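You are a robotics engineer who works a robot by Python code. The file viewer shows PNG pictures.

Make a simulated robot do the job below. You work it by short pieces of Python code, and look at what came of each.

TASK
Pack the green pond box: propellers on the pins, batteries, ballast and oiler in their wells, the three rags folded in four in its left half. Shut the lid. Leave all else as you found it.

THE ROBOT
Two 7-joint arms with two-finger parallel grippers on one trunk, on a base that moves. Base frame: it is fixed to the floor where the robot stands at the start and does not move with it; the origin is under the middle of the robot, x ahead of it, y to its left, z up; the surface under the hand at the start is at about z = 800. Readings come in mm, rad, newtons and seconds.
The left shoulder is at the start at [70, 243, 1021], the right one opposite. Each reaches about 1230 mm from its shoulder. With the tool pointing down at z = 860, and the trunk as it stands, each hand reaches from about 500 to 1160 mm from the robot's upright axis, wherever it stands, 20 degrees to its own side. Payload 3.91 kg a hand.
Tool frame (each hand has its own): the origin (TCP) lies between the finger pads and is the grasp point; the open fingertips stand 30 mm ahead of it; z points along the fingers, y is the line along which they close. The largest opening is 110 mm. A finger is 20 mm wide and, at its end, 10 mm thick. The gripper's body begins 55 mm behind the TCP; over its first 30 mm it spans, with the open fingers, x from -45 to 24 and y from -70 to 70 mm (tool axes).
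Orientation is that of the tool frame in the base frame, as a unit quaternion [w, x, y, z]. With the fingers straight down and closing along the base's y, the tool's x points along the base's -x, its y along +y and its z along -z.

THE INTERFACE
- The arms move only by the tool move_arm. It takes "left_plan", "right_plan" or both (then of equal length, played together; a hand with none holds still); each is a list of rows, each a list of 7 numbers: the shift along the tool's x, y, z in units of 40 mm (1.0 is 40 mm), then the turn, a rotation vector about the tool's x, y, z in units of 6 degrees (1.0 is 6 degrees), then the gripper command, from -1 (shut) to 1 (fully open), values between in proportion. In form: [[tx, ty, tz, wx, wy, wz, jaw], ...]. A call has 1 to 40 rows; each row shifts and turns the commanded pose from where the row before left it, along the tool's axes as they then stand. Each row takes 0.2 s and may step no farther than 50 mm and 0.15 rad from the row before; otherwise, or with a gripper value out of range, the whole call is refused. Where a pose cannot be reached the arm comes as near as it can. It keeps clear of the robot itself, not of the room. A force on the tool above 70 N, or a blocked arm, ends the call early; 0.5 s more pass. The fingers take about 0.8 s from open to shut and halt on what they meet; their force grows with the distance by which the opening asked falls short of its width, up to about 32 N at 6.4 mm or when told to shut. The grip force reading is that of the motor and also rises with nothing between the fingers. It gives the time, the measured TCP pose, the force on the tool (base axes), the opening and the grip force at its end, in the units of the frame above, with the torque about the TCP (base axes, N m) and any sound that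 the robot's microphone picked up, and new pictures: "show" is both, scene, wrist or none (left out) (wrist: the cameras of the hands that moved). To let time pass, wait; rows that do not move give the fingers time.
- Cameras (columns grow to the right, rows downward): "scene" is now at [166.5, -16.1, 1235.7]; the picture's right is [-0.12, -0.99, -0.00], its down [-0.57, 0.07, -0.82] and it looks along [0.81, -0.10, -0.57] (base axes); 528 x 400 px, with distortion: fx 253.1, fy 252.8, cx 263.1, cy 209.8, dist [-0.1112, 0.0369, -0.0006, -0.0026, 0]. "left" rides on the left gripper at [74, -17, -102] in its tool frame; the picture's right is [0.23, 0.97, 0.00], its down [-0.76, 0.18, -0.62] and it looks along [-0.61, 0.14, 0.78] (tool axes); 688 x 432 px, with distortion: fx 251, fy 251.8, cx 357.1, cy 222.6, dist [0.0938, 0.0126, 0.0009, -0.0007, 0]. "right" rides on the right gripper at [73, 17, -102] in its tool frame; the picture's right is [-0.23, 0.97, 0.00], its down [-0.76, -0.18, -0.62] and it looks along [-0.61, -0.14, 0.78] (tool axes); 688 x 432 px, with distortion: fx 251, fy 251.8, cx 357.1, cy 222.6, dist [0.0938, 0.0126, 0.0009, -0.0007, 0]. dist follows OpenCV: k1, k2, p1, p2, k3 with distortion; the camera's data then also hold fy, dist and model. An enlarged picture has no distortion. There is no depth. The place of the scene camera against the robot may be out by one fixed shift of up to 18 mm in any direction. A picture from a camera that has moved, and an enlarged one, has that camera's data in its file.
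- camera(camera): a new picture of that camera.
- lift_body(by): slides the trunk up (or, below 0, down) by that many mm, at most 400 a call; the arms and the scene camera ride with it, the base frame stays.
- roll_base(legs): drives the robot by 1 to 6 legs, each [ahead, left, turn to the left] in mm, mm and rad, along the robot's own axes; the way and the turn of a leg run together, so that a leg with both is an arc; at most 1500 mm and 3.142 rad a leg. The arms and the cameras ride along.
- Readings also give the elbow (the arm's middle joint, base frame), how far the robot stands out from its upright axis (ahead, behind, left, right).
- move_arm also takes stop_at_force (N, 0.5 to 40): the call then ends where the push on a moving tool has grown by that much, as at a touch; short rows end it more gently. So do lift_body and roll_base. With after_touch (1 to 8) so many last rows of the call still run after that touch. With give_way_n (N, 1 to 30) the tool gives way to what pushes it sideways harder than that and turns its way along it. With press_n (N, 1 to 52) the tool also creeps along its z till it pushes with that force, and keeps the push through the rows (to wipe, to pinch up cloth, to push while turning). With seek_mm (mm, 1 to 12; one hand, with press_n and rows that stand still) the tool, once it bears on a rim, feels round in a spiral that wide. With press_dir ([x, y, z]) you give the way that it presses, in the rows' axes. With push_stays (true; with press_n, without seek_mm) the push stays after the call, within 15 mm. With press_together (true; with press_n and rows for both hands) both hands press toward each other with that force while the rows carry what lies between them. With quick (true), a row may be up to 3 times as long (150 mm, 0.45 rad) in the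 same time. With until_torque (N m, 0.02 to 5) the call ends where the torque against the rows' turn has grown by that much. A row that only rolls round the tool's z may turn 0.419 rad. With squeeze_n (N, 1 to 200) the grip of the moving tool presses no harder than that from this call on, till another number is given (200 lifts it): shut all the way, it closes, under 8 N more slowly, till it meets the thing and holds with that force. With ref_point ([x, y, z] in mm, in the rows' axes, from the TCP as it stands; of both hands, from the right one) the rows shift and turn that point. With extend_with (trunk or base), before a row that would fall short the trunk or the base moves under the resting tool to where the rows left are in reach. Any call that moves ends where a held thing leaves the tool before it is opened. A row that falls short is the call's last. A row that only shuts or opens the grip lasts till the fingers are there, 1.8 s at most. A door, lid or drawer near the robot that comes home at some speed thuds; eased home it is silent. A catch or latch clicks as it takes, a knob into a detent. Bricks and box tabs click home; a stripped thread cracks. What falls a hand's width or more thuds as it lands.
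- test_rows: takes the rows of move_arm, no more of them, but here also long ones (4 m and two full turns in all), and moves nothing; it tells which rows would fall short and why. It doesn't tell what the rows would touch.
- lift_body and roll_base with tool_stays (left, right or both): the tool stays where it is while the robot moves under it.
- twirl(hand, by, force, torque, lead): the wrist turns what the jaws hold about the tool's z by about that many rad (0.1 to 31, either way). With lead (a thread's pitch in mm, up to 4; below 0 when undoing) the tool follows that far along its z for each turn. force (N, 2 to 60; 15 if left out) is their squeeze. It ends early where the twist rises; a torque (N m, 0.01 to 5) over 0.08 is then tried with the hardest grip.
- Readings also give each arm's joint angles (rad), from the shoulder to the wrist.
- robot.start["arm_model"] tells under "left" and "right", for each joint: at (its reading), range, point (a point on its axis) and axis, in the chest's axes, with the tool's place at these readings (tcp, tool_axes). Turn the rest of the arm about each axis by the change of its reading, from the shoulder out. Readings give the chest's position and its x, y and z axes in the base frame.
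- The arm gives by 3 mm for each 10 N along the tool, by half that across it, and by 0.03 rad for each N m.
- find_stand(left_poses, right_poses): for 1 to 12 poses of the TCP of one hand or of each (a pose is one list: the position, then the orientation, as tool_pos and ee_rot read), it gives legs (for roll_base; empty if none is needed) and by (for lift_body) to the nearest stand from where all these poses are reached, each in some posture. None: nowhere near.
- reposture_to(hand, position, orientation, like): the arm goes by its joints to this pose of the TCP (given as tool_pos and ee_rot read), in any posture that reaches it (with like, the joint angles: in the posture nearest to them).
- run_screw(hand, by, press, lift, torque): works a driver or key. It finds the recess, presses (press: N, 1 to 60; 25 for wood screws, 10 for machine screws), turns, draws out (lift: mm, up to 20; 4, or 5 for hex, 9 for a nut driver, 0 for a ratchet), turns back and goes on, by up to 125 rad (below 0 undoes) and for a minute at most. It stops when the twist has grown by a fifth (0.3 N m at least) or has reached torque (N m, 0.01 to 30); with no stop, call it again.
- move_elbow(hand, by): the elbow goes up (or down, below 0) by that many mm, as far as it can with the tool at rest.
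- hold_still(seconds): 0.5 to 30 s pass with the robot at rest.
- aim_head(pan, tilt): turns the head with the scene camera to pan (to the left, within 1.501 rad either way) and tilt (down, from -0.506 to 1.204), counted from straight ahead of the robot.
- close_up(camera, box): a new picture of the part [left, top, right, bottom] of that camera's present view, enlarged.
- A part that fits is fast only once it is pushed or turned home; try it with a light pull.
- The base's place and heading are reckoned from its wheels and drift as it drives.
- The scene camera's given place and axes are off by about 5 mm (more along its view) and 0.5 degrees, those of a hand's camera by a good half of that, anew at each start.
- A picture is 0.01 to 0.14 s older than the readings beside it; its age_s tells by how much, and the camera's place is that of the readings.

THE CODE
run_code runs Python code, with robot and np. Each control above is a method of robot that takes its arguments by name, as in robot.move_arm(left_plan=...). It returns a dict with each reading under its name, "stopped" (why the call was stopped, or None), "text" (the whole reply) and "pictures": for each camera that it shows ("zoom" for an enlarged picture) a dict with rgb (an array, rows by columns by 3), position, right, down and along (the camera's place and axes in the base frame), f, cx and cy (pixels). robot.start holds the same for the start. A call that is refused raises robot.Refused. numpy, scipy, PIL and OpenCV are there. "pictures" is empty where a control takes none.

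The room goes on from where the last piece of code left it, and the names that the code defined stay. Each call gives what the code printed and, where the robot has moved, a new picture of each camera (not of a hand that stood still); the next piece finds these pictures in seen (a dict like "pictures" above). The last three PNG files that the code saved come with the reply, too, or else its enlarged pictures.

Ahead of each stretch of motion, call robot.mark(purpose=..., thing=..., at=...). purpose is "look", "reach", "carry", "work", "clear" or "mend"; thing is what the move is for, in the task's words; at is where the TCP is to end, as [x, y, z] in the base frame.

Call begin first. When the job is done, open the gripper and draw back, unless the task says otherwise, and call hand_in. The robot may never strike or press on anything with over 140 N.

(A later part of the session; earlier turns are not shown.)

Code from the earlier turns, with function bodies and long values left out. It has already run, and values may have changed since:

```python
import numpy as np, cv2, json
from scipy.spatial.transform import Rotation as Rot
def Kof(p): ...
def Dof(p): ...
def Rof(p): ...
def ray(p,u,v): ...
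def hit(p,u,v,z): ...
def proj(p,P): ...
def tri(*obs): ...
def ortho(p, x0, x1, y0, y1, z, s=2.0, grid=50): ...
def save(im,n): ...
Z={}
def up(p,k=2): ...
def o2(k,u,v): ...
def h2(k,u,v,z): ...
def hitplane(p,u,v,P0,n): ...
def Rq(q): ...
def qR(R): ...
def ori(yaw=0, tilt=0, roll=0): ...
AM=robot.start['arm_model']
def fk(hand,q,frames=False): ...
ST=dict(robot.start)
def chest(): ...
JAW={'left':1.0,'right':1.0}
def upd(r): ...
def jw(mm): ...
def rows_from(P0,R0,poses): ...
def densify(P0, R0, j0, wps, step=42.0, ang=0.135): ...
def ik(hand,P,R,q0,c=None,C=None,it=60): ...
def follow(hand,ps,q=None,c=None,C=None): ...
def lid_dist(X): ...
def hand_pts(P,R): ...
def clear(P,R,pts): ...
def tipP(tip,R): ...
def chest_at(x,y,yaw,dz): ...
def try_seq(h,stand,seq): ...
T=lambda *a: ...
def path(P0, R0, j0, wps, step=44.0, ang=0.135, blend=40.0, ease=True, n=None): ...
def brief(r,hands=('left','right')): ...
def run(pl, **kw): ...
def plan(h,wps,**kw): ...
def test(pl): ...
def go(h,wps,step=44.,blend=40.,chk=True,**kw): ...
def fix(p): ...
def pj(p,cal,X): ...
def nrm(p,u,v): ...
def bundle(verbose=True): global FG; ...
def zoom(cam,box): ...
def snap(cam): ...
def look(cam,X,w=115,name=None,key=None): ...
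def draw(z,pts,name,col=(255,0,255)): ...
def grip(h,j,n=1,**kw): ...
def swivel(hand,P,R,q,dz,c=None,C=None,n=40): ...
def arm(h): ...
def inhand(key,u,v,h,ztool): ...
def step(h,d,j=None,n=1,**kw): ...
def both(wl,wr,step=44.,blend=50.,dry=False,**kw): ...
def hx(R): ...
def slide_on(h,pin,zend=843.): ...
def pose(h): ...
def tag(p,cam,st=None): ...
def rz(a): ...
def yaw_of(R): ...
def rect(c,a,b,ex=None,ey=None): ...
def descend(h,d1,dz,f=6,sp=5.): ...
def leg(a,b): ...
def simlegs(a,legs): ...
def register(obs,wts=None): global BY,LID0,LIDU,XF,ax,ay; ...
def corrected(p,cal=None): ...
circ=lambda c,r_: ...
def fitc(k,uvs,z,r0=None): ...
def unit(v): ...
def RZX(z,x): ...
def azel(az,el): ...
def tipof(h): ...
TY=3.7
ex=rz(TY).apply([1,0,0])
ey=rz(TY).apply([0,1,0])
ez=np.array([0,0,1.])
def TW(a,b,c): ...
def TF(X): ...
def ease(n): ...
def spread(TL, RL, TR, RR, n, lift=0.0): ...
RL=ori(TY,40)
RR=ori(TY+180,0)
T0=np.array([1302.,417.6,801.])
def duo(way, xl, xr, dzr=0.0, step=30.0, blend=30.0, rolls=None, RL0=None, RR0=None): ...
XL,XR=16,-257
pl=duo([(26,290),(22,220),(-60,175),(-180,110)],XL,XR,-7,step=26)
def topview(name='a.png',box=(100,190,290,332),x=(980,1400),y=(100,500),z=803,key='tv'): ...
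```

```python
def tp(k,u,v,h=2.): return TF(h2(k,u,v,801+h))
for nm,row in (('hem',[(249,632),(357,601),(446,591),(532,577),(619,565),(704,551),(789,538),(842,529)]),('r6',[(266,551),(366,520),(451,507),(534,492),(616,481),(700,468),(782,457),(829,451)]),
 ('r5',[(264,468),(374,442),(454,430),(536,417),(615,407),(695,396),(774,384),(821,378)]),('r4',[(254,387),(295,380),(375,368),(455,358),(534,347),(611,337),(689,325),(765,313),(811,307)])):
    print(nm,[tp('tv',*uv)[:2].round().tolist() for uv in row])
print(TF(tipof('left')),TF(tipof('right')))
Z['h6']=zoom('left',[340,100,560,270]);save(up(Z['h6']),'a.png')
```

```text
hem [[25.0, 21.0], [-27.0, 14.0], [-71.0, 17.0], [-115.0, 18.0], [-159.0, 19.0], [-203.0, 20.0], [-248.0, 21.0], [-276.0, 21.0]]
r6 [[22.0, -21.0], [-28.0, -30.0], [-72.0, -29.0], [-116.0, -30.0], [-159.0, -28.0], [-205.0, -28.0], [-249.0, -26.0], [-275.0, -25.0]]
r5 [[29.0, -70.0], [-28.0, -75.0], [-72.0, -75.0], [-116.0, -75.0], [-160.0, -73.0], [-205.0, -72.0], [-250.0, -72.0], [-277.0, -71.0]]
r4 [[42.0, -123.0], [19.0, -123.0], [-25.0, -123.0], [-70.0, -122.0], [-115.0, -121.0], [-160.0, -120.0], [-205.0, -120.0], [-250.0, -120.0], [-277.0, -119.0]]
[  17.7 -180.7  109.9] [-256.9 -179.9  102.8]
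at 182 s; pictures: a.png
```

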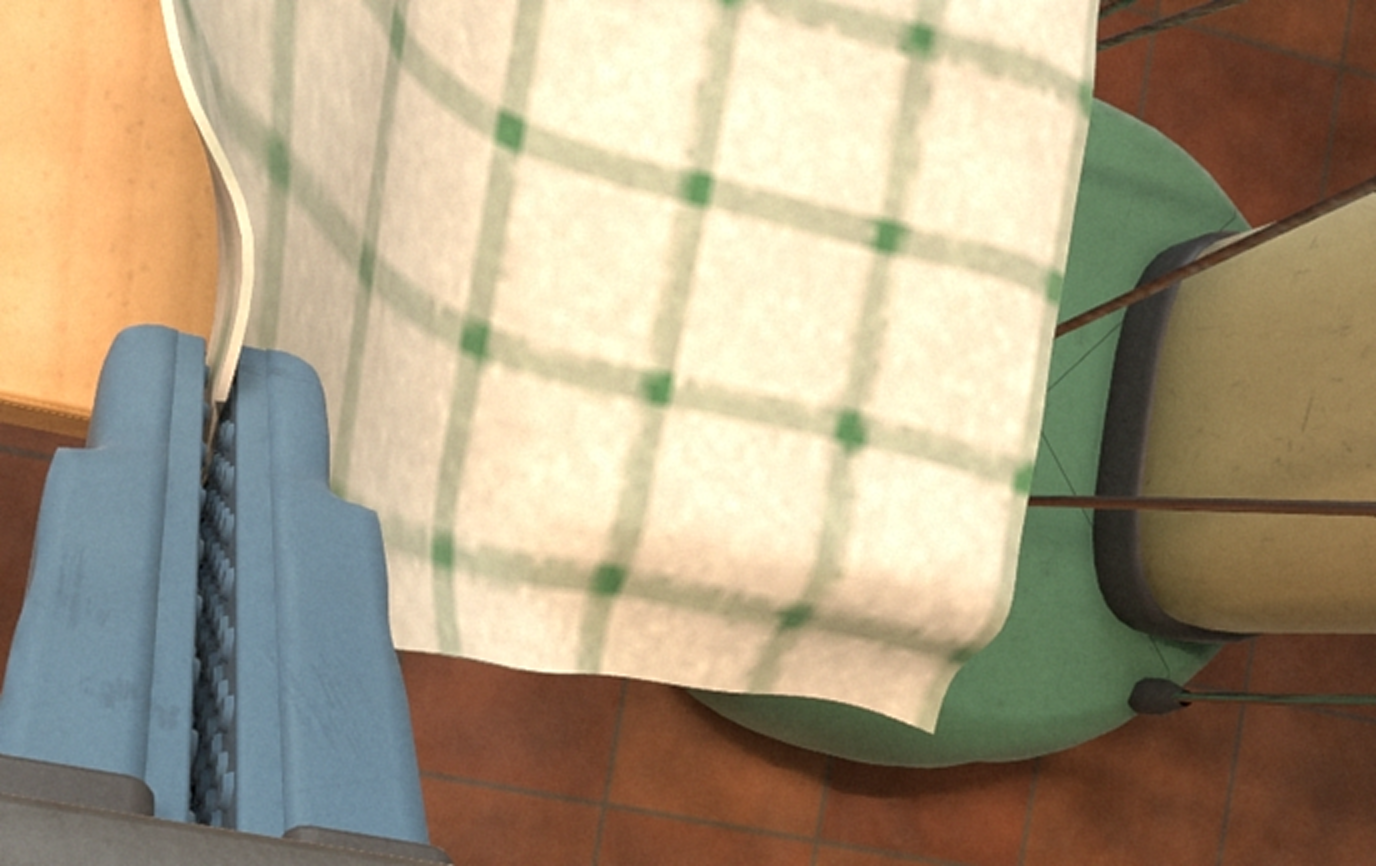

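```python
def duo2(way,xl,xr,dl=0.,dr=0.,step=26.,blend=40.):
    # way: (y,h,roll) of the cloth line; dl, dr: how much farther along the cloth each tip sits
    out={};W={}
    for h,x,d,R0 in(('left',xl,dl,RL),('right',xr,dr,RR)):
        W[h]=[]
        for y,z,a in way:
            Q=Rot.from_rotvec(-ex*np.radians(a));W[h].append((TW(x,y,z)+Q.apply(-ez)*d,Q*R0,JAW[h]))
    n=max(len(path(tipof(h),pose(h)[1],JAW[h],W[h],step=step,blend=blend)) for h in W)
    for h in W: out[h]=[(tipP(P,R),R,j) for P,R,j in path(tipof(h),pose(h)[1],JAW[h],W[h],step=step,blend=blend,n=n)]
    return out
print(Rot.from_rotvec(-ex*np.radians(50)).apply(-ez))
XL,XR=19,-263
pl=duo2([(-135,130,0),(-70,108,22),(-18,52,45),(-1,20,55)],XL,XR,0,7,step=22)
assert test(pl)
for h in pl:
    o=follow(h,pl[h]);print(h,o[-1][0].round(2).tolist(),o[-1][2][3],o[-1][2][5])
robot.mark(purpose='work',thing='rag',at=pl['left'][-1][0].tolist())
r=run(pl)
p=topview(box=(110,215,280,340))
```

```text
[ 0.  -0.8 -0.6]
12 rows: every row is in reach
left [-0.38, 1.2, -0.44, 2.33, -2.86, 0.19, -0.69] [1781.8  903.8 1084.1] [1453.3  564.7  917.7]
right [1.56, 0.07, -2.57, 2.37, -2.86, 1.81, 1.13] [ 830.7  237.4 1256.8] [1030.8  573.8  944.8]
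t=185.6 stop=None
 left P=[1338.8, 438.9, 834.7] open=2.0 grip=32.2 F=[1.2, 0.1, -0.3] q=[-0.403, 1.203, -0.417, 2.337, -2.861, 0.188, -0.693] elbow=[1777.0, 910.0, 1088.0]
 right P=[1038.1, 418.0, 834.6] open=2.0 grip=32.3 F=[-1.3, 0.2, 0.4] q=[1.555, 0.079, -2.566, 2.374, -2.868, 1.826, 1.122] elbow=[822.0, 240.0, 1254.0] left joints allow a turn about the tool's z of: [2.269, -5.061] right joints allow a turn about the tool's z of: [1.92, -4.014]
at 186 s; pictures: scene, right, left, a.png
```

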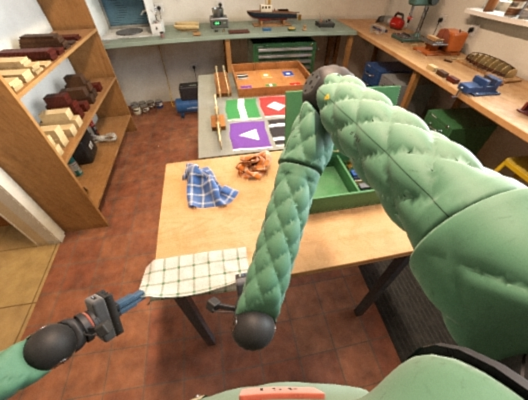

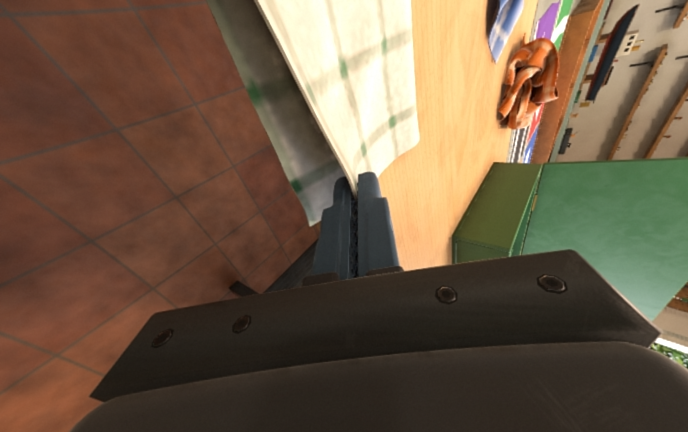

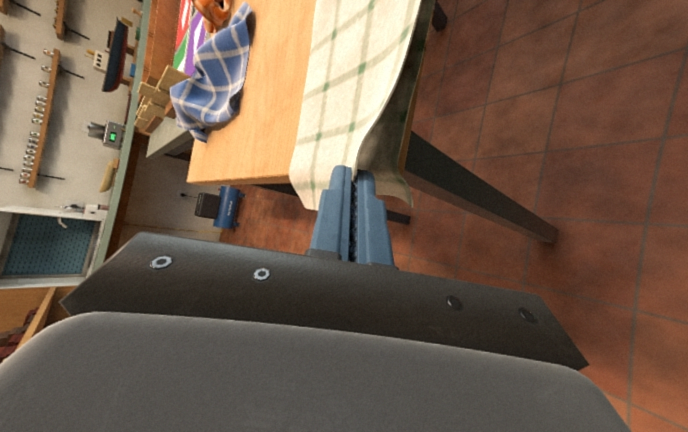

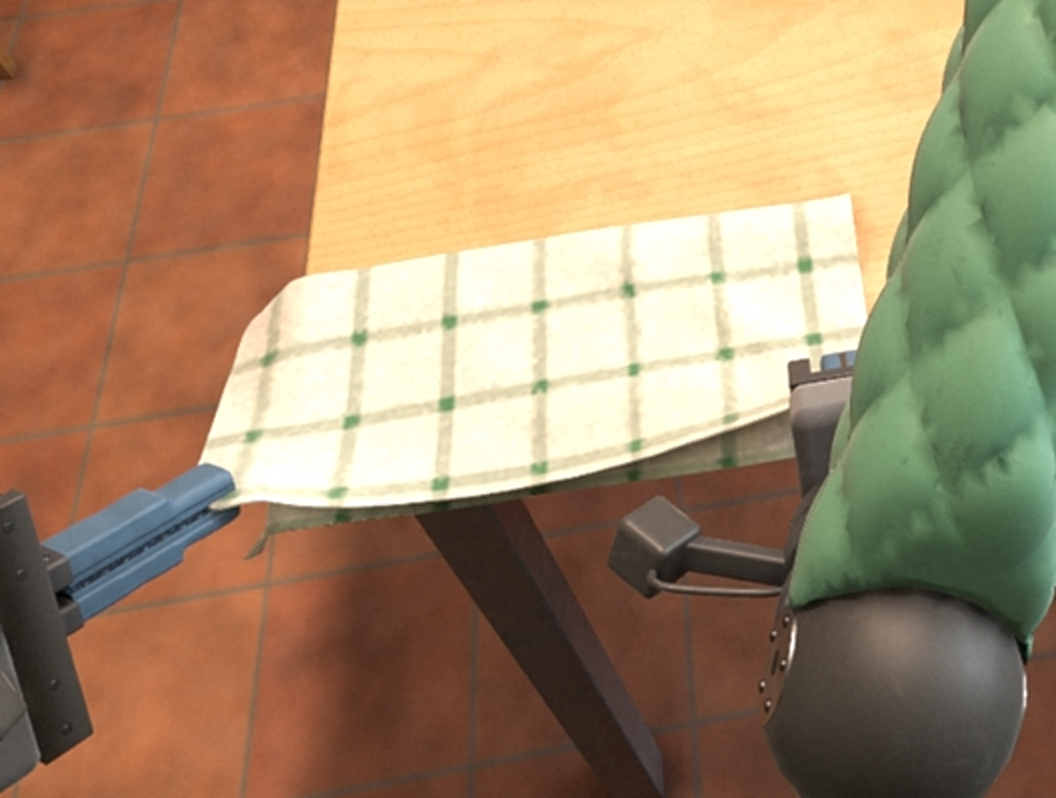

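```python
for nm,row,h in (('fold',[(363,270),(541,240),(712,215),(850,194)],5),('r3',[(359,338),(449,321),(539,306),(629,289),(717,277),(805,265)],7),('r2',[(351,421),(446,403),(540,386),(634,370),(726,353),(814,340)],7),('hem',[(343,521),(539,493),(633,479),(728,466)],0)):
    print(nm,[tp('tv',*uv,h)[:2].round().tolist() for uv in row])
print(TF(tipof('left')),TF(tipof('right')))
z=zoom('right',[220,60,460,260]);save(up(z),'a.png');z=zoom('left',[260,90,460,240]);save(up(z),'b.png')
```

```text
fold [[-29.0, -115.0], [-119.0, -116.0], [-207.0, -116.0], [-280.0, -116.0]]
r3 [[-31.0, -74.0], [-74.0, -76.0], [-118.0, -76.0], [-163.0, -78.0], [-207.0, -77.0], [-252.0, -76.0]]
r2 [[-30.0, -31.0], [-74.0, -32.0], [-119.0, -33.0], [-164.0, -33.0], [-208.0, -34.0], [-252.0, -33.0]]
hem [[-28.0, 15.0], [-117.0, 18.0], [-160.0, 19.0], [-204.0, 20.0]]
[18.3 -1.3 20.6] [-263.3   -6.9   16.4]
at 186 s; pictures: a.png, b.png
```

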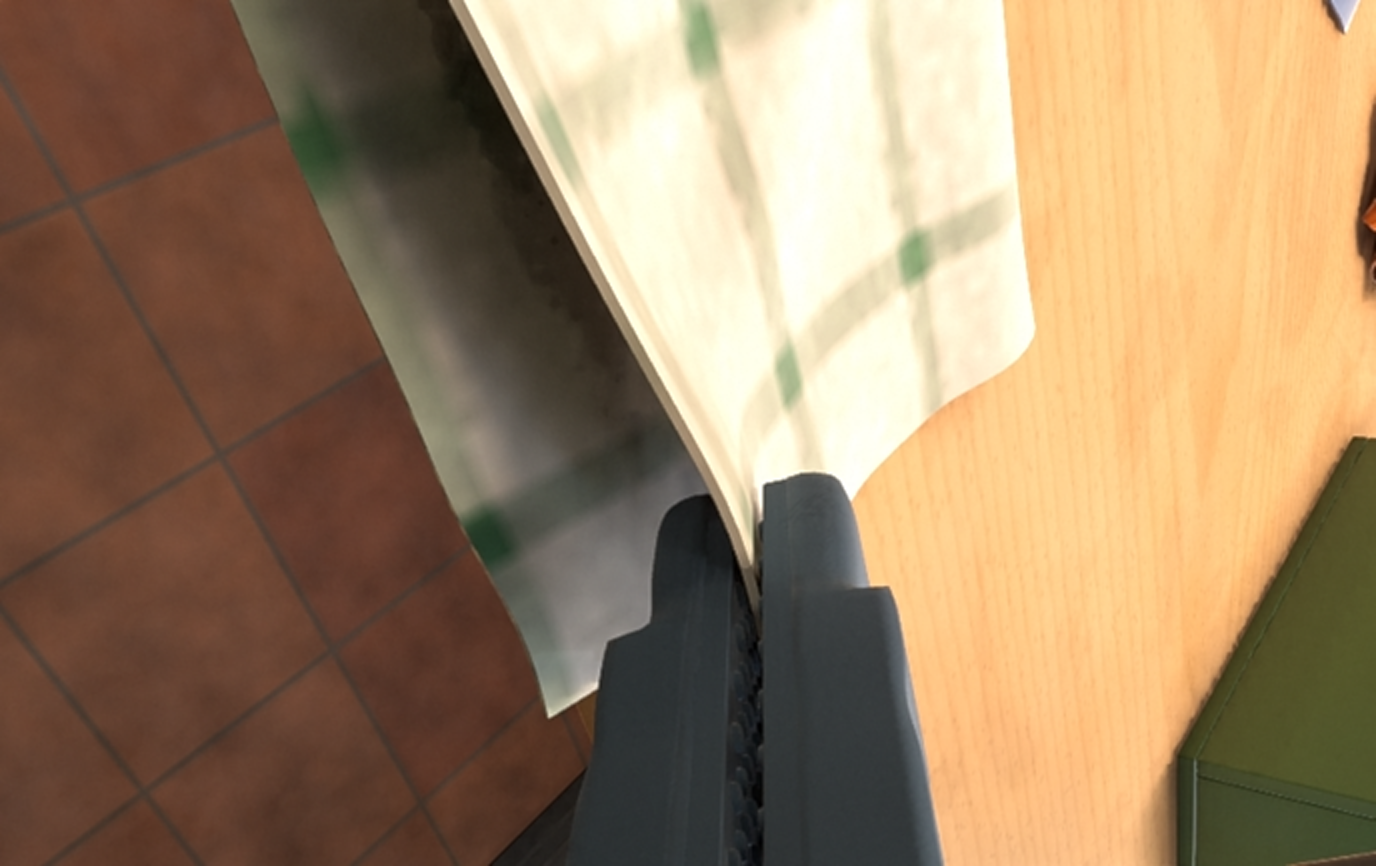

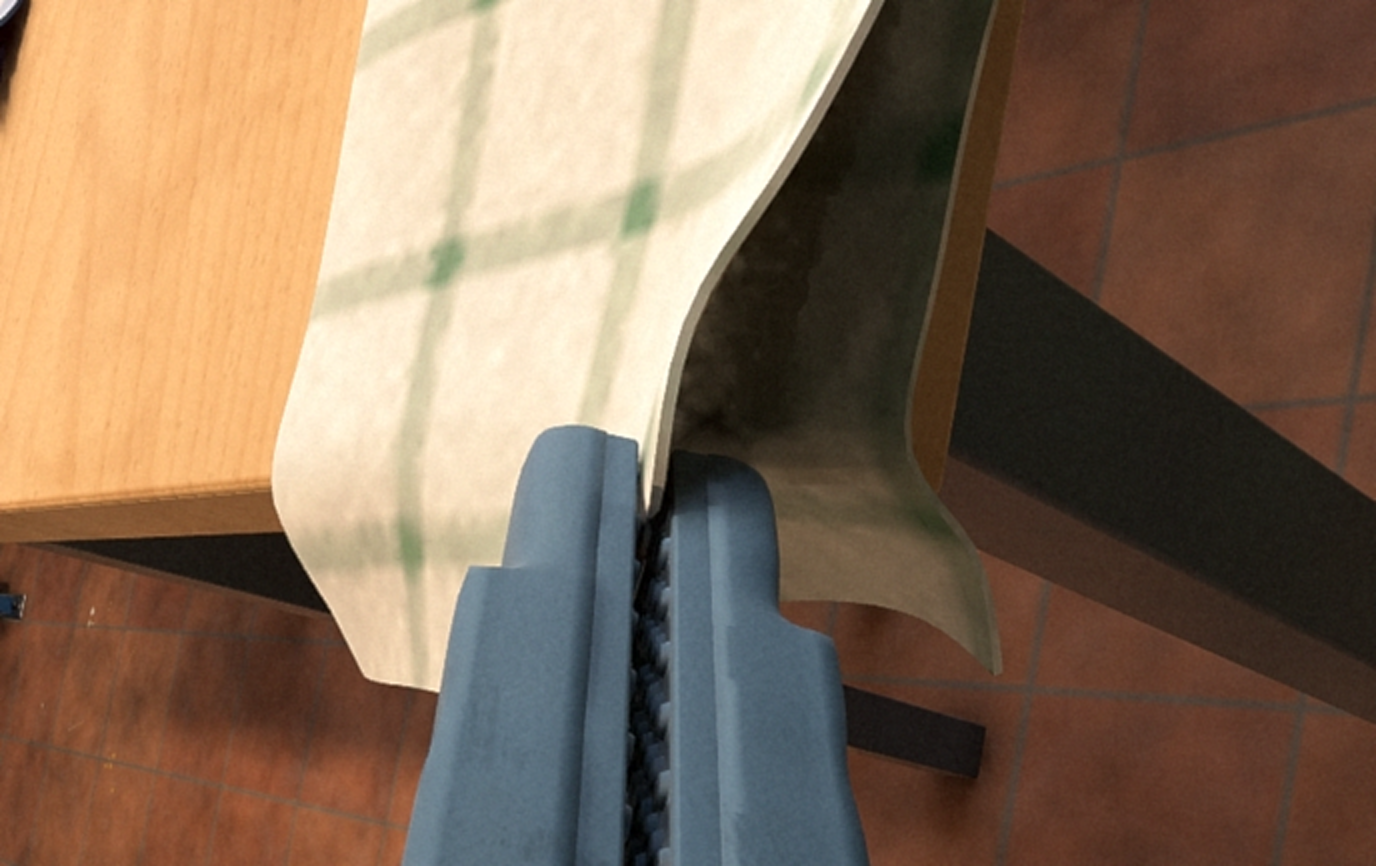

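```python
PL,RLn=pose('left');PR,RRn=pose('right')
for sgn in (1,-1):
    Re=RZX(-ex*np.cos(np.radians(35))-ez*np.sin(np.radians(35)),sgn*ey);Pe=tipP(TW(5,-48,1),Re)
    wl=[(PL-RLn.apply([0,0,45]),RLn,jw(14)),(Pe-Re.apply([0,0,75])+[0,15,10],Re,jw(60)),(Pe-Re.apply([0,0,50]),Re,jw(70))]
    wr=[(PR-RRn.apply([0,0,45]),RRn,jw(14)),(TW(-300,10,150),ori(TY+180,0,15),jw(30)),(TW(-430,-60,260),ori(TY+180,0),jw(30))]
    pl,pr=both(wl,wr,dry=True,blend=20)
    o=follow('left',pl);print(sgn,o[-1][0].round(2).tolist(),o[-1][2][3])
    Rv=RZX(-ez+ex*.2,sgn*ey);ps=path(pl[-1][0],Re,0,[(Pe,Re),(tipP(TW(-115,-48,135),Rv),RZX(-ez,sgn*ey)),(tipP(TW(-250,-48,15),Rv),Rv)]);o=follow('left',ps,o[-1][0]);print('   ',[x[0].round(2).tolist() for x in o[2::6]+o[-1:]])
```

```text
16 rows: left hand would fall short: row 9, 10, 11, 12, 13, 14 (row 9: joint 3, 5 at its end (1 is at the shoulder); short by 8.0 mm and 0.087 rad; another posture of the arm reaches the last pose; with extend_with the robot looks for a place from which the rows are in reach)
1 [2.0, 1.06, -2.57, 2.11, -2.86, -0.48, -0.8] [1773.6  590.1 1378.1]
    [[1.96, 0.86, -2.57, 2.18, -2.86, -0.21, -0.81], [2.11, 0.39, -2.56, 2.3, -1.66, 0.67, -1.46], [1.95, -0.1, -2.54, 2.05, -1.51, 0.71, -1.28]]
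21 rows: every row is in reach
-1 [0.49, 1.29, -1.06, 2.06, -1.05, 0.76, 0.16] [1806.9  761.  1136.7]
    [[0.62, 1.19, -1.17, 2.14, -1.46, 0.77, 0.58], [1.02, 0.79, -1.33, 2.3, -1.95, 1.68, 1.43], [1.01, 0.42, -1.54, 2.05, -2.11, 1.83, 1.59]]
at 186 s; pictures: scene
```

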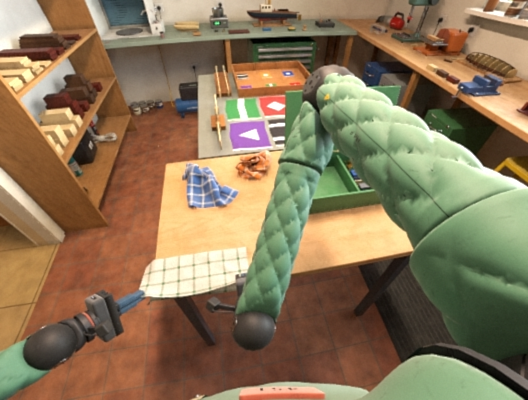

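```python
robot.mark(purpose='clear',thing='rag',at=(PL-RLn.apply([0,0,45])).tolist())
r=upd(robot.move_arm(left_plan=[[0,0,0,0,0,0,jw(13)]],right_plan=[[0,0,0,0,0,0,jw(13)]]));JAW.update(left=jw(13),right=jw(13));brief(r)
robot.mark(purpose='reach',thing='rag',at=Pe.tolist())
r=both(wl,wr,blend=20)
p=topview(box=(110,215,280,340))
z=look('left',TW(10,-48,0),330,key='h7');save(up(z),'b.png')
```

```text
t=186.3 stop=None
 left P=[1338.7, 438.6, 834.7] open=12.9 grip=0.1 F=[1.2, 0.2, -0.4] q=[-0.401, 1.204, -0.419, 2.337, -2.859, 0.188, -0.691] elbow=[1777.0, 910.0, 1089.0]
 right P=[1038.0, 417.7, 834.3] open=12.9 grip=0.1 F=[-1.5, 0.2, 0.4] q=[1.555, 0.079, -2.564, 2.374, -2.868, 1.824, 1.121] elbow=[822.0, 239.0, 1254.0] left joints allow a turn about the tool's z of: [2.269, -5.061] right joints allow a turn about the tool's z of: [1.92, -4.014]
21 rows: every row is in reach
t=191.8 stop=None
 left P=[1375.2, 376.4, 848.6] open=69.8 grip=0.0 F=[0.6, 0.1, -0.3] q=[-0.031, 1.094, -0.387, 2.075, -1.286, 1.021, 0.29] elbow=[1758.0, 832.0, 1033.0]
 right P=[876.3, 330.5, 1060.9] open=30.8 grip=0.0 F=[0.0, -0.2, -0.1] q=[2.033, 0.925, -2.194, 2.396, -1.567, 1.204, -0.164] elbow=[414.0, 425.0, 1432.0] left joints allow a turn about the tool's z of: [3.316, -2.793] right joints allow a turn about the tool's z of: [3.142, -2.793]
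at 192 s; pictures: scene, right, left, a.png, b.png
```

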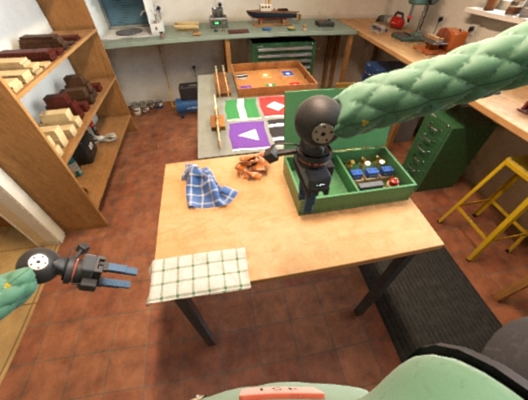

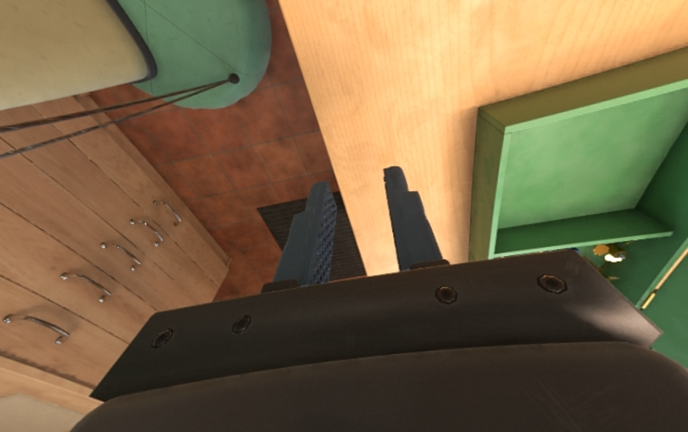

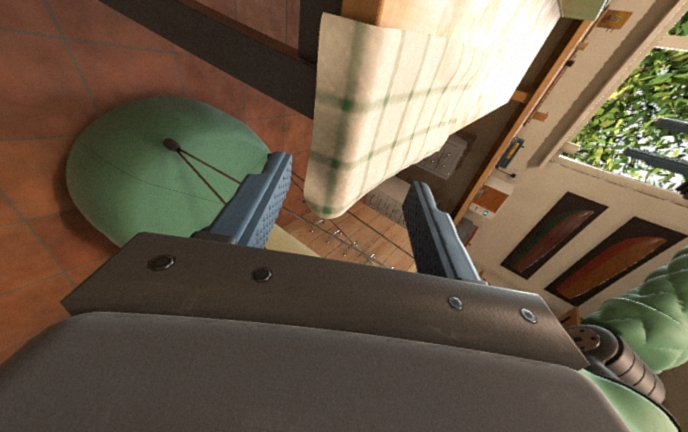

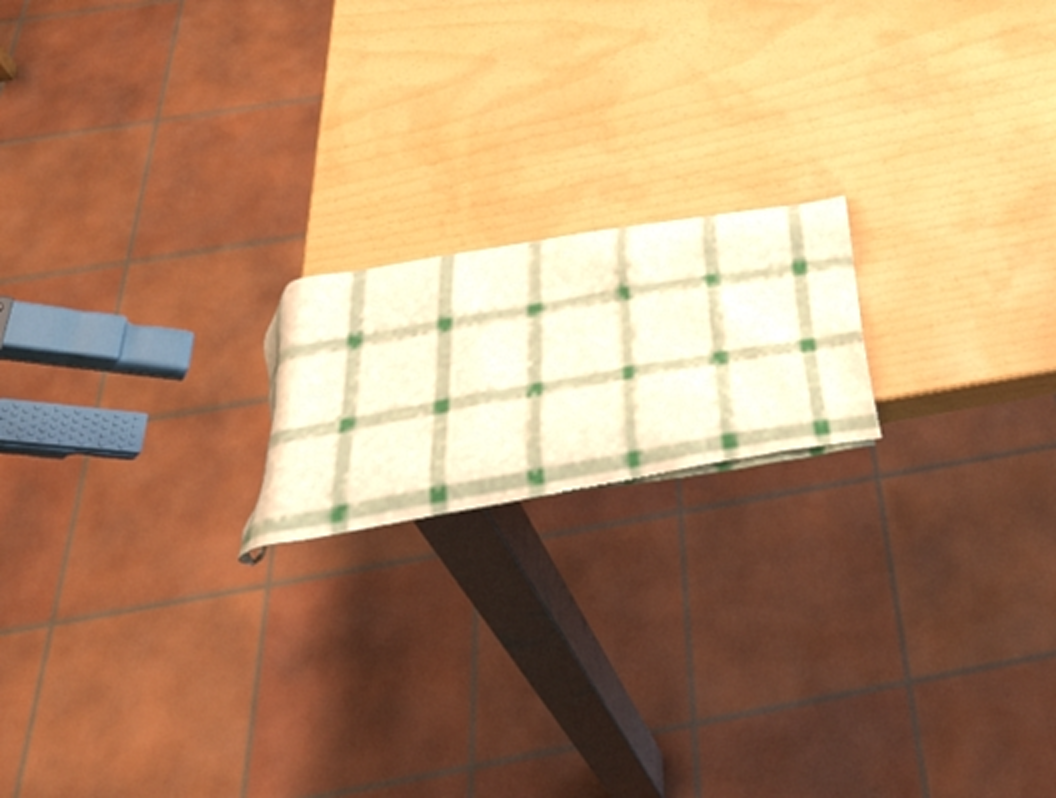

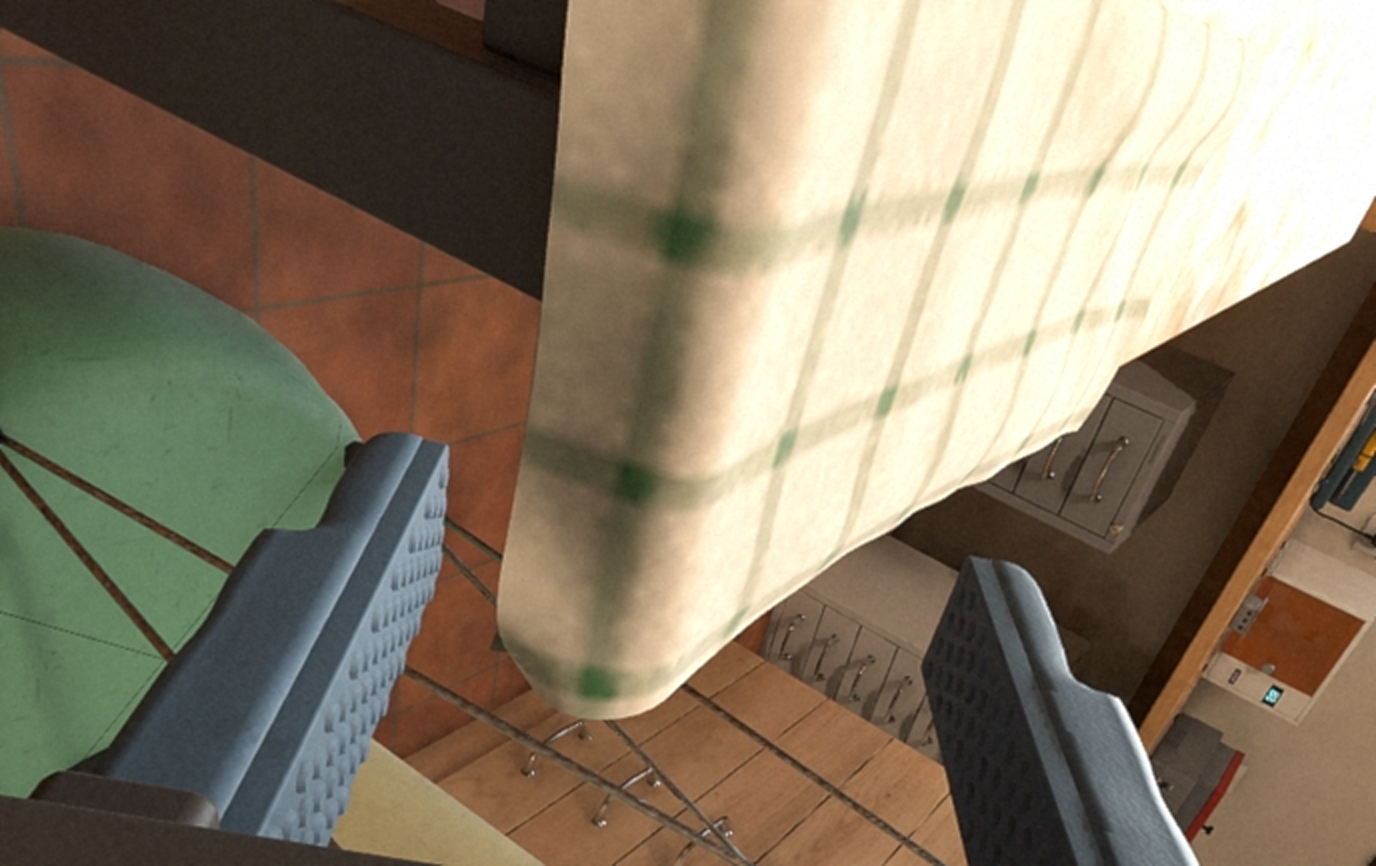

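```python
for nm,y,pts in (('r2',-31,[(527,440),(580,465),(635,482),(690,490),(740,472),(787,445),(886,402)]),('r3',-75,[(553,190),(620,212),(686,238),(760,250),(853,219),(956,201)])):
    print(nm,[TF(hitplane(*o2('h7',*uv),TW(0,y,0),ey)).round(1).tolist() for uv in pts])
print([tp('tv',*uv,5)[:2].round().tolist() for uv in ((347,425),(355,341),(846,197),(881,437),(861,335))])
z=zoom('left',[270,0,450,115]);Z['h8']=z;save(up(z),'a.png')
```

```text
r2 [[13.0, -31.0, -31.0], [11.5, -31.0, -19.0], [7.2, -31.0, -9.1], [-0.2, -31.0, -1.5], [-16.2, -31.0, -0.7], [-37.5, -31.0, -2.6], [-85.5, -31.0, -3.2]]
r3 [[12.6, -75.0, -32.6], [8.6, -75.0, -21.3], [6.8, -75.0, -8.8], [-3.6, -75.0, -0.8], [-47.8, -75.0, -7.3], [-102.1, -75.0, -9.2]]
[[-30.0, -31.0], [-30.0, -76.0], [-281.0, -115.0], [-279.0, 21.0], [-277.0, -34.0]]
at 192 s; pictures: a.png
```

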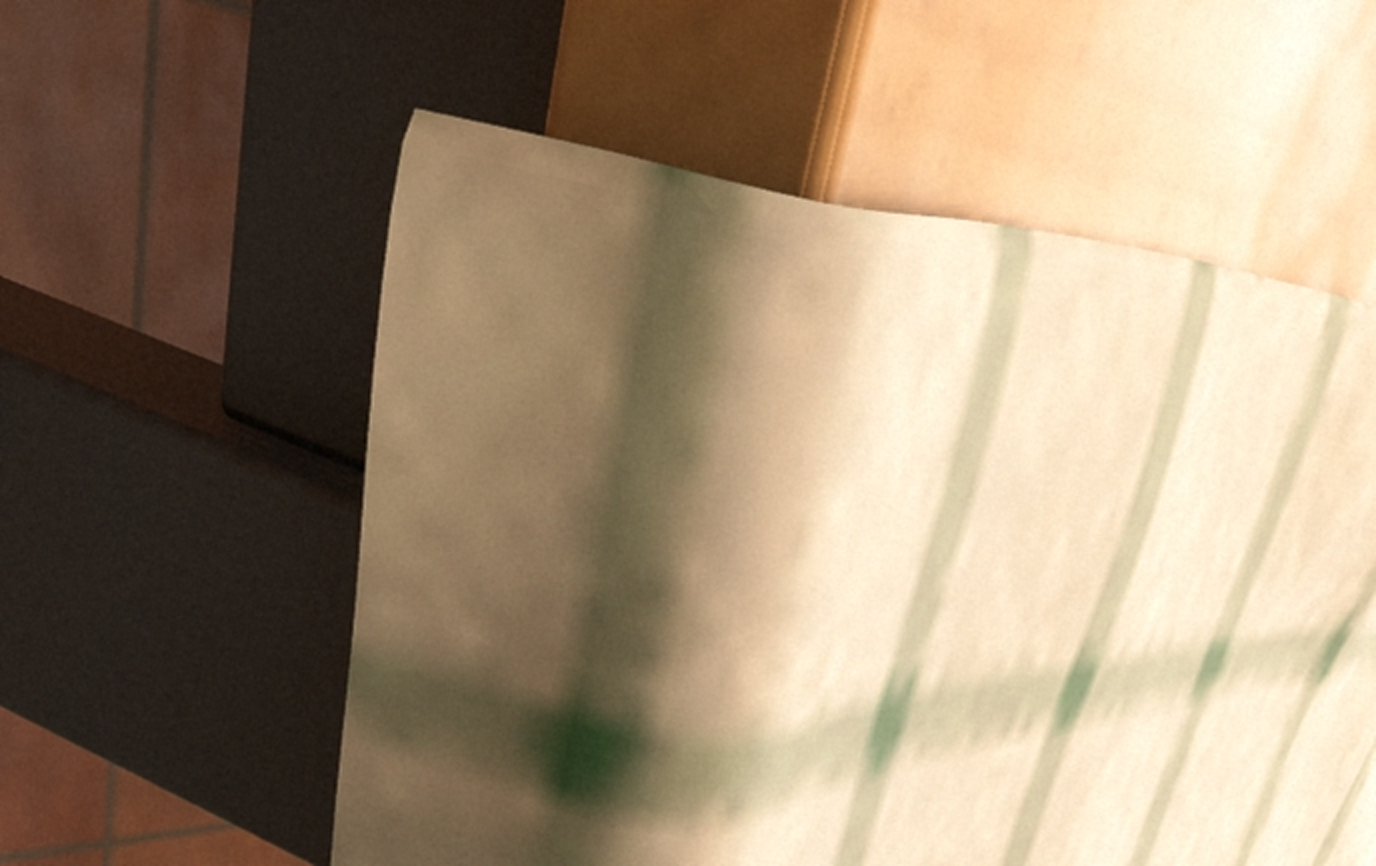

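```python
for a,b in (((787,445),(347,425)),((853,219),(355,341)),((886,402),(441,406)),((956,201),(445,323)),((635,482),(271,439)),((686,238),(276,356)),((596,682),(246,535)),((527,440),(268,440)),((553,190),(266,352))):
    X,e=T(('h7',*a),('tv',*b));print(TF(X),e)
print(TF(T(('h8',415,110),('tv',266,335))[0]),T(('h8',415,110),('tv',266,335))[1],TF(Z['h7']['position']))
print([TF(hitplane(*o2('h8',*uv),T0,ex)) for uv in((562,0),(547,130),(838,0),(805,195))])
```

```text
[-28.9 -34.    1.1] [0.9, 0.9]
[-29.  -78.5   1.4] [0.8, 0.8]
[-72.8 -35.2   1.6] [0.5, 0.5]
[-72.8 -79.8   2.1] [0.4, 0.4]
[ 10.2 -34.7  -6.1] [1.7, 1.7]
[ 11.9 -78.1  -4.4] [1.7, 1.7]
[14.3 10.3 -4.4] [0.3, 0.3]
[ 19.7 -40.4 -22.3] [4.7, 4.7]
[ 24.5 -84.9 -18. ] [6.3, 6.3]
[  25.4 -112.   -26. ] [5.7, 5.7] [ 164.2 -122.6   95.9]
[array([   0. , -125.7,  -30.1]), array([   0. , -117.3,  -29.6]), array([  -0. , -130.2,   -4.9]), array([  -0. , -118.4,   -3.9])]
at 192 s; pictures: none, as the robot has not moved
```

```python
def lean(a,xdir): # hand's top leans a degrees toward +x of the table
    return RZX(-ez*np.cos(np.radians(a))-ex*np.sin(np.radians(a)),xdir)
Rn=lean(-6,-ey);P,R=pose('left')
robot.mark(purpose='reach',thing='rag',at=tipP(TW(-267,-47,2),Rn).tolist())
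r=go('left',[(P+[0,0,70],lean(40,-ey),jw(60)),(tipP(TW(-200,-47,90),Rn),Rn,jw(37)),(tipP(TW(-267,-47,45),Rn),Rn),(tipP(TW(-267,-47,14),Rn),Rn)],blend=35)
z=look('left',TW(-267,-47,0),260,key='h9');draw(z,[TW(-279,y,4) for y in(-80,-47,-20)],'a.png');print(TF(tipof('left')))
```

```text
12 rows: every row is in reach
t=195.2 stop=None
 left P=[1036.1, 353.6, 843.9] open=37.4 grip=0.1 F=[0.2, 0.0, 0.1] q=[1.023, 0.442, -1.555, 2.087, -2.115, 1.73, 1.614] elbow=[1515.0, 406.0, 1032.0] left joints allow a turn about the tool's z of: [4.887, -1.571]
[-266.6  -48.1   13.1]
at 195 s; pictures: scene, left, a.png
```

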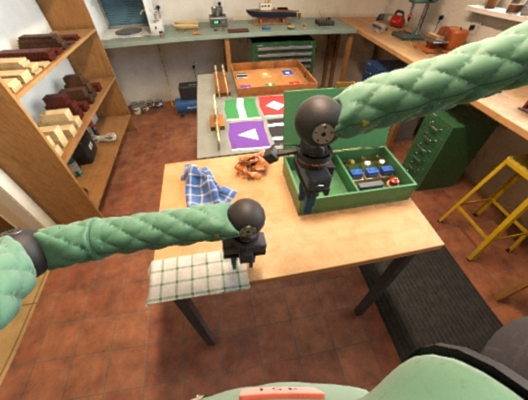

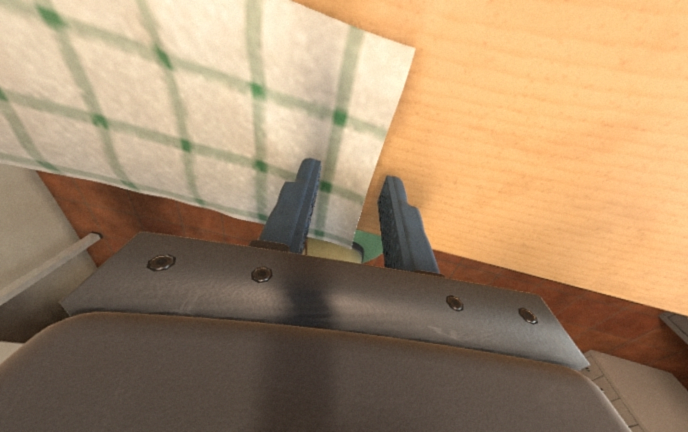

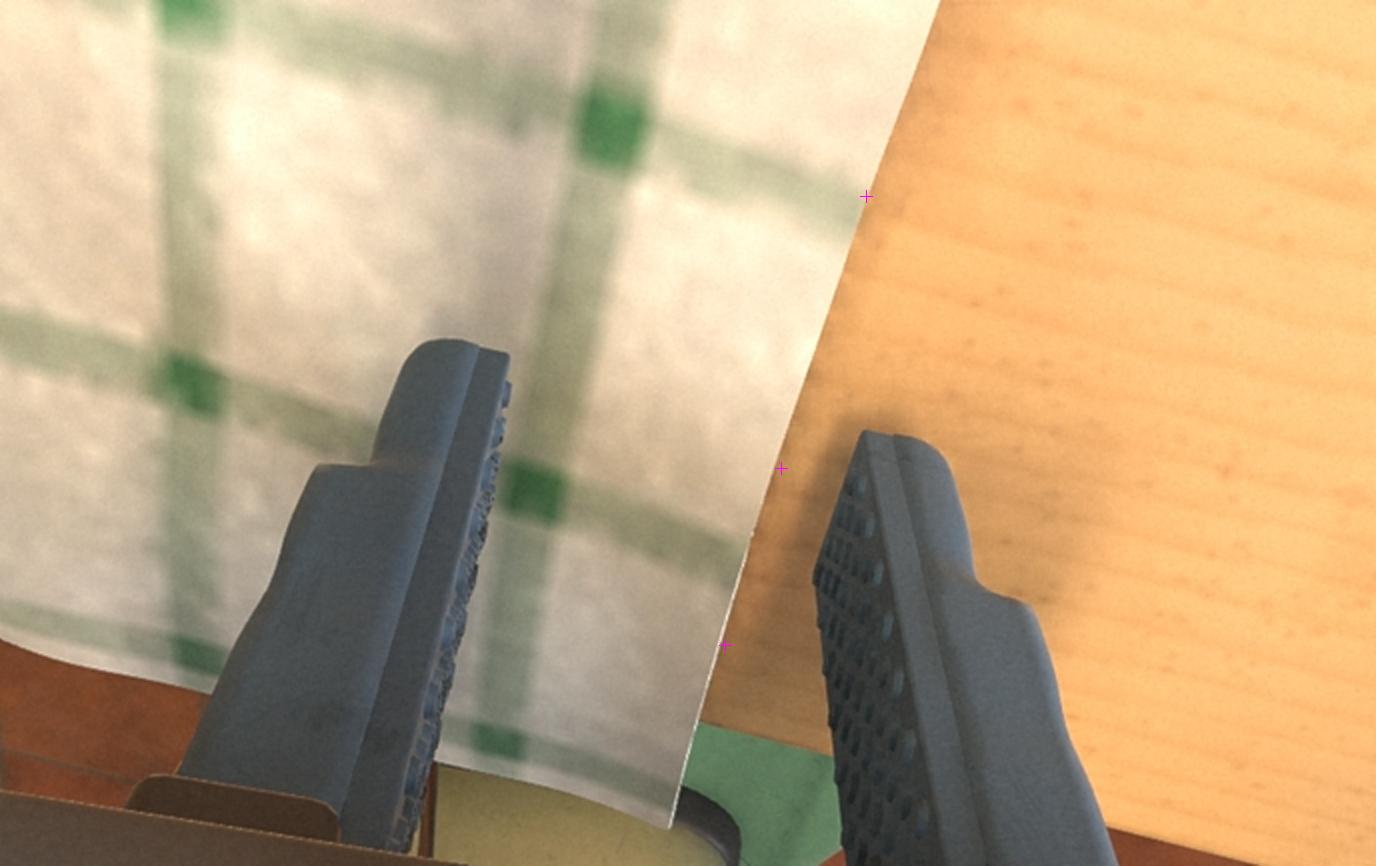

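```python
import inspect
print(pose('left'), TF(tipof('left')))
print(JAW)
z=topview(); 
s=snap('left')
```

```text
(array([1035.8,  352.2,  843.9]), Rotation.from_matrix(array([[ 0.1, -1. ,  0.1],
                            [-1. , -0.1,  0. ],
                            [ 0. , -0.1, -1. ]]))) [-266.6  -48.1   13.1]
{'left': -0.32727272727272727, 'right': -0.4545454545454546}
at 195 s; pictures: a.png
```

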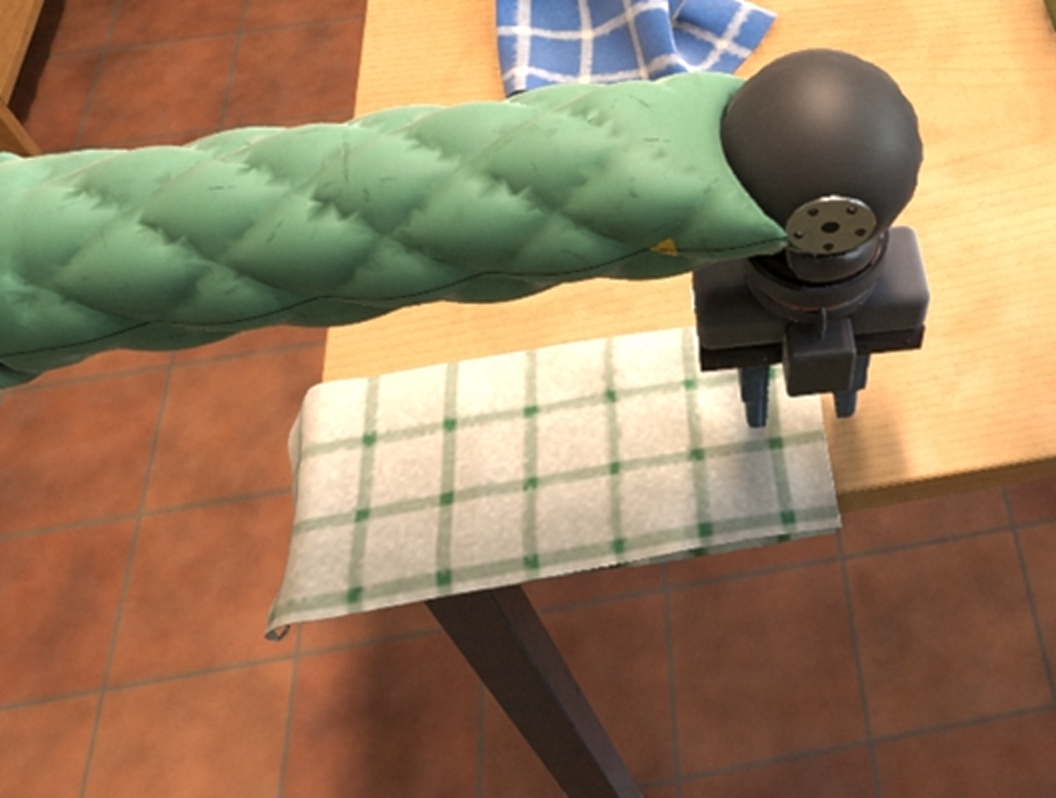

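```python
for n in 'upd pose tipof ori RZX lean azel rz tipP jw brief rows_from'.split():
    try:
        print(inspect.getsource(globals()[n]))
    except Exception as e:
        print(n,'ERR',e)
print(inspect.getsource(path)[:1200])
s=snap('left');save(up(s),'b.png');Z['l0']=s
s=snap('scene');save(up(s),'c.png');Z['s0']=s
print(ST['left_joint angles'],ST['right_joint angles'])
print(AM['left']['range'])
```

```text
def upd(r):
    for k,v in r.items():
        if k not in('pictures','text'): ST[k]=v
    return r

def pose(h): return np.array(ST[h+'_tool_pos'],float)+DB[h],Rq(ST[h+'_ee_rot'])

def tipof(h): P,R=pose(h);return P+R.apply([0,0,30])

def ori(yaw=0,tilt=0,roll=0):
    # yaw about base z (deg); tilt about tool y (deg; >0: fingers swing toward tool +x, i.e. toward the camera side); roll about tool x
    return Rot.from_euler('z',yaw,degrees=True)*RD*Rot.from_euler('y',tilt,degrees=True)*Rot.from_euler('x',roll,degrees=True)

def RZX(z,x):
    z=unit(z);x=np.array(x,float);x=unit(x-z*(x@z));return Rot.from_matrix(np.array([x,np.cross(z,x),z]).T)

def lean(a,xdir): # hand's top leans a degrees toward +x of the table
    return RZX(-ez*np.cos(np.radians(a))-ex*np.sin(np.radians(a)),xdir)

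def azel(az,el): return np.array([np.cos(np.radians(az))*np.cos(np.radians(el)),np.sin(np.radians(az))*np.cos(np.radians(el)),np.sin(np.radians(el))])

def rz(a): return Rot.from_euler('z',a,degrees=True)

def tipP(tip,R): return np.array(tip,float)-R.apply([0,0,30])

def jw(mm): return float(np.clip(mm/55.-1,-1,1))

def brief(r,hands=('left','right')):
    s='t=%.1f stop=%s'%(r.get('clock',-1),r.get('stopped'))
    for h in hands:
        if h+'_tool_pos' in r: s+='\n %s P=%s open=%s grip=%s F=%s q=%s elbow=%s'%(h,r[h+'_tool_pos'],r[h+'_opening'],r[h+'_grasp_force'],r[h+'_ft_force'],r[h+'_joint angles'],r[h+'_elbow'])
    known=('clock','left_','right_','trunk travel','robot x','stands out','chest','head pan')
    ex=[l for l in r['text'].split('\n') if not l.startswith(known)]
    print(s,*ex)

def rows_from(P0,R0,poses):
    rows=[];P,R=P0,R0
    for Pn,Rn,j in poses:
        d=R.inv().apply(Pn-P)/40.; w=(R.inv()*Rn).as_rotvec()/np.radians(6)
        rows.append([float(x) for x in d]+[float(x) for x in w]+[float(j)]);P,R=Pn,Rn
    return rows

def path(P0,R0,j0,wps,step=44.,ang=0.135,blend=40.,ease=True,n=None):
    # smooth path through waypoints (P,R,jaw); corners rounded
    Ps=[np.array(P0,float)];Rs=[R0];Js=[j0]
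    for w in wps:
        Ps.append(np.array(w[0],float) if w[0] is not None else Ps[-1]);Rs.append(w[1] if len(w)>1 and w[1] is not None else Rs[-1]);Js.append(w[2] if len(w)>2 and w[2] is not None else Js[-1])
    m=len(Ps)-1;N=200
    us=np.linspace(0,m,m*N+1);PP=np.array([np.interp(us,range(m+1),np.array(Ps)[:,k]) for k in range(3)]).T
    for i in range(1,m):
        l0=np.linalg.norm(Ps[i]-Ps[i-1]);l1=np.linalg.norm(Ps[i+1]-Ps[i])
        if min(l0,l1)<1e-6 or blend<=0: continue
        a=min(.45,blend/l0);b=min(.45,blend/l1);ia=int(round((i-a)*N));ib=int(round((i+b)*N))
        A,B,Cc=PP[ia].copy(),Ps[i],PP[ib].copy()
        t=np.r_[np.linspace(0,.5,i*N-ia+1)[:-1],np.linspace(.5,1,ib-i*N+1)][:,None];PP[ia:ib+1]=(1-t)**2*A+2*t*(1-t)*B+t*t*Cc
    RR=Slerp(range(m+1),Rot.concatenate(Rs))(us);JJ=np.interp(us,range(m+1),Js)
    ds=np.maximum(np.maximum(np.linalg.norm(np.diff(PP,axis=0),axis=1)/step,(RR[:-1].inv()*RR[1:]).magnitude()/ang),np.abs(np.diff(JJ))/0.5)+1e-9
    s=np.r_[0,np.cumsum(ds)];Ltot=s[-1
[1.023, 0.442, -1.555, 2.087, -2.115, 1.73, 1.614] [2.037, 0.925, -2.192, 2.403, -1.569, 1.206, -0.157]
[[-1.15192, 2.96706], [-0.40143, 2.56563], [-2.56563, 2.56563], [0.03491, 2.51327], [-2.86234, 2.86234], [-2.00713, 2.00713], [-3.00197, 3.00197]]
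at 195 s; pictures: b.png, c.png
```

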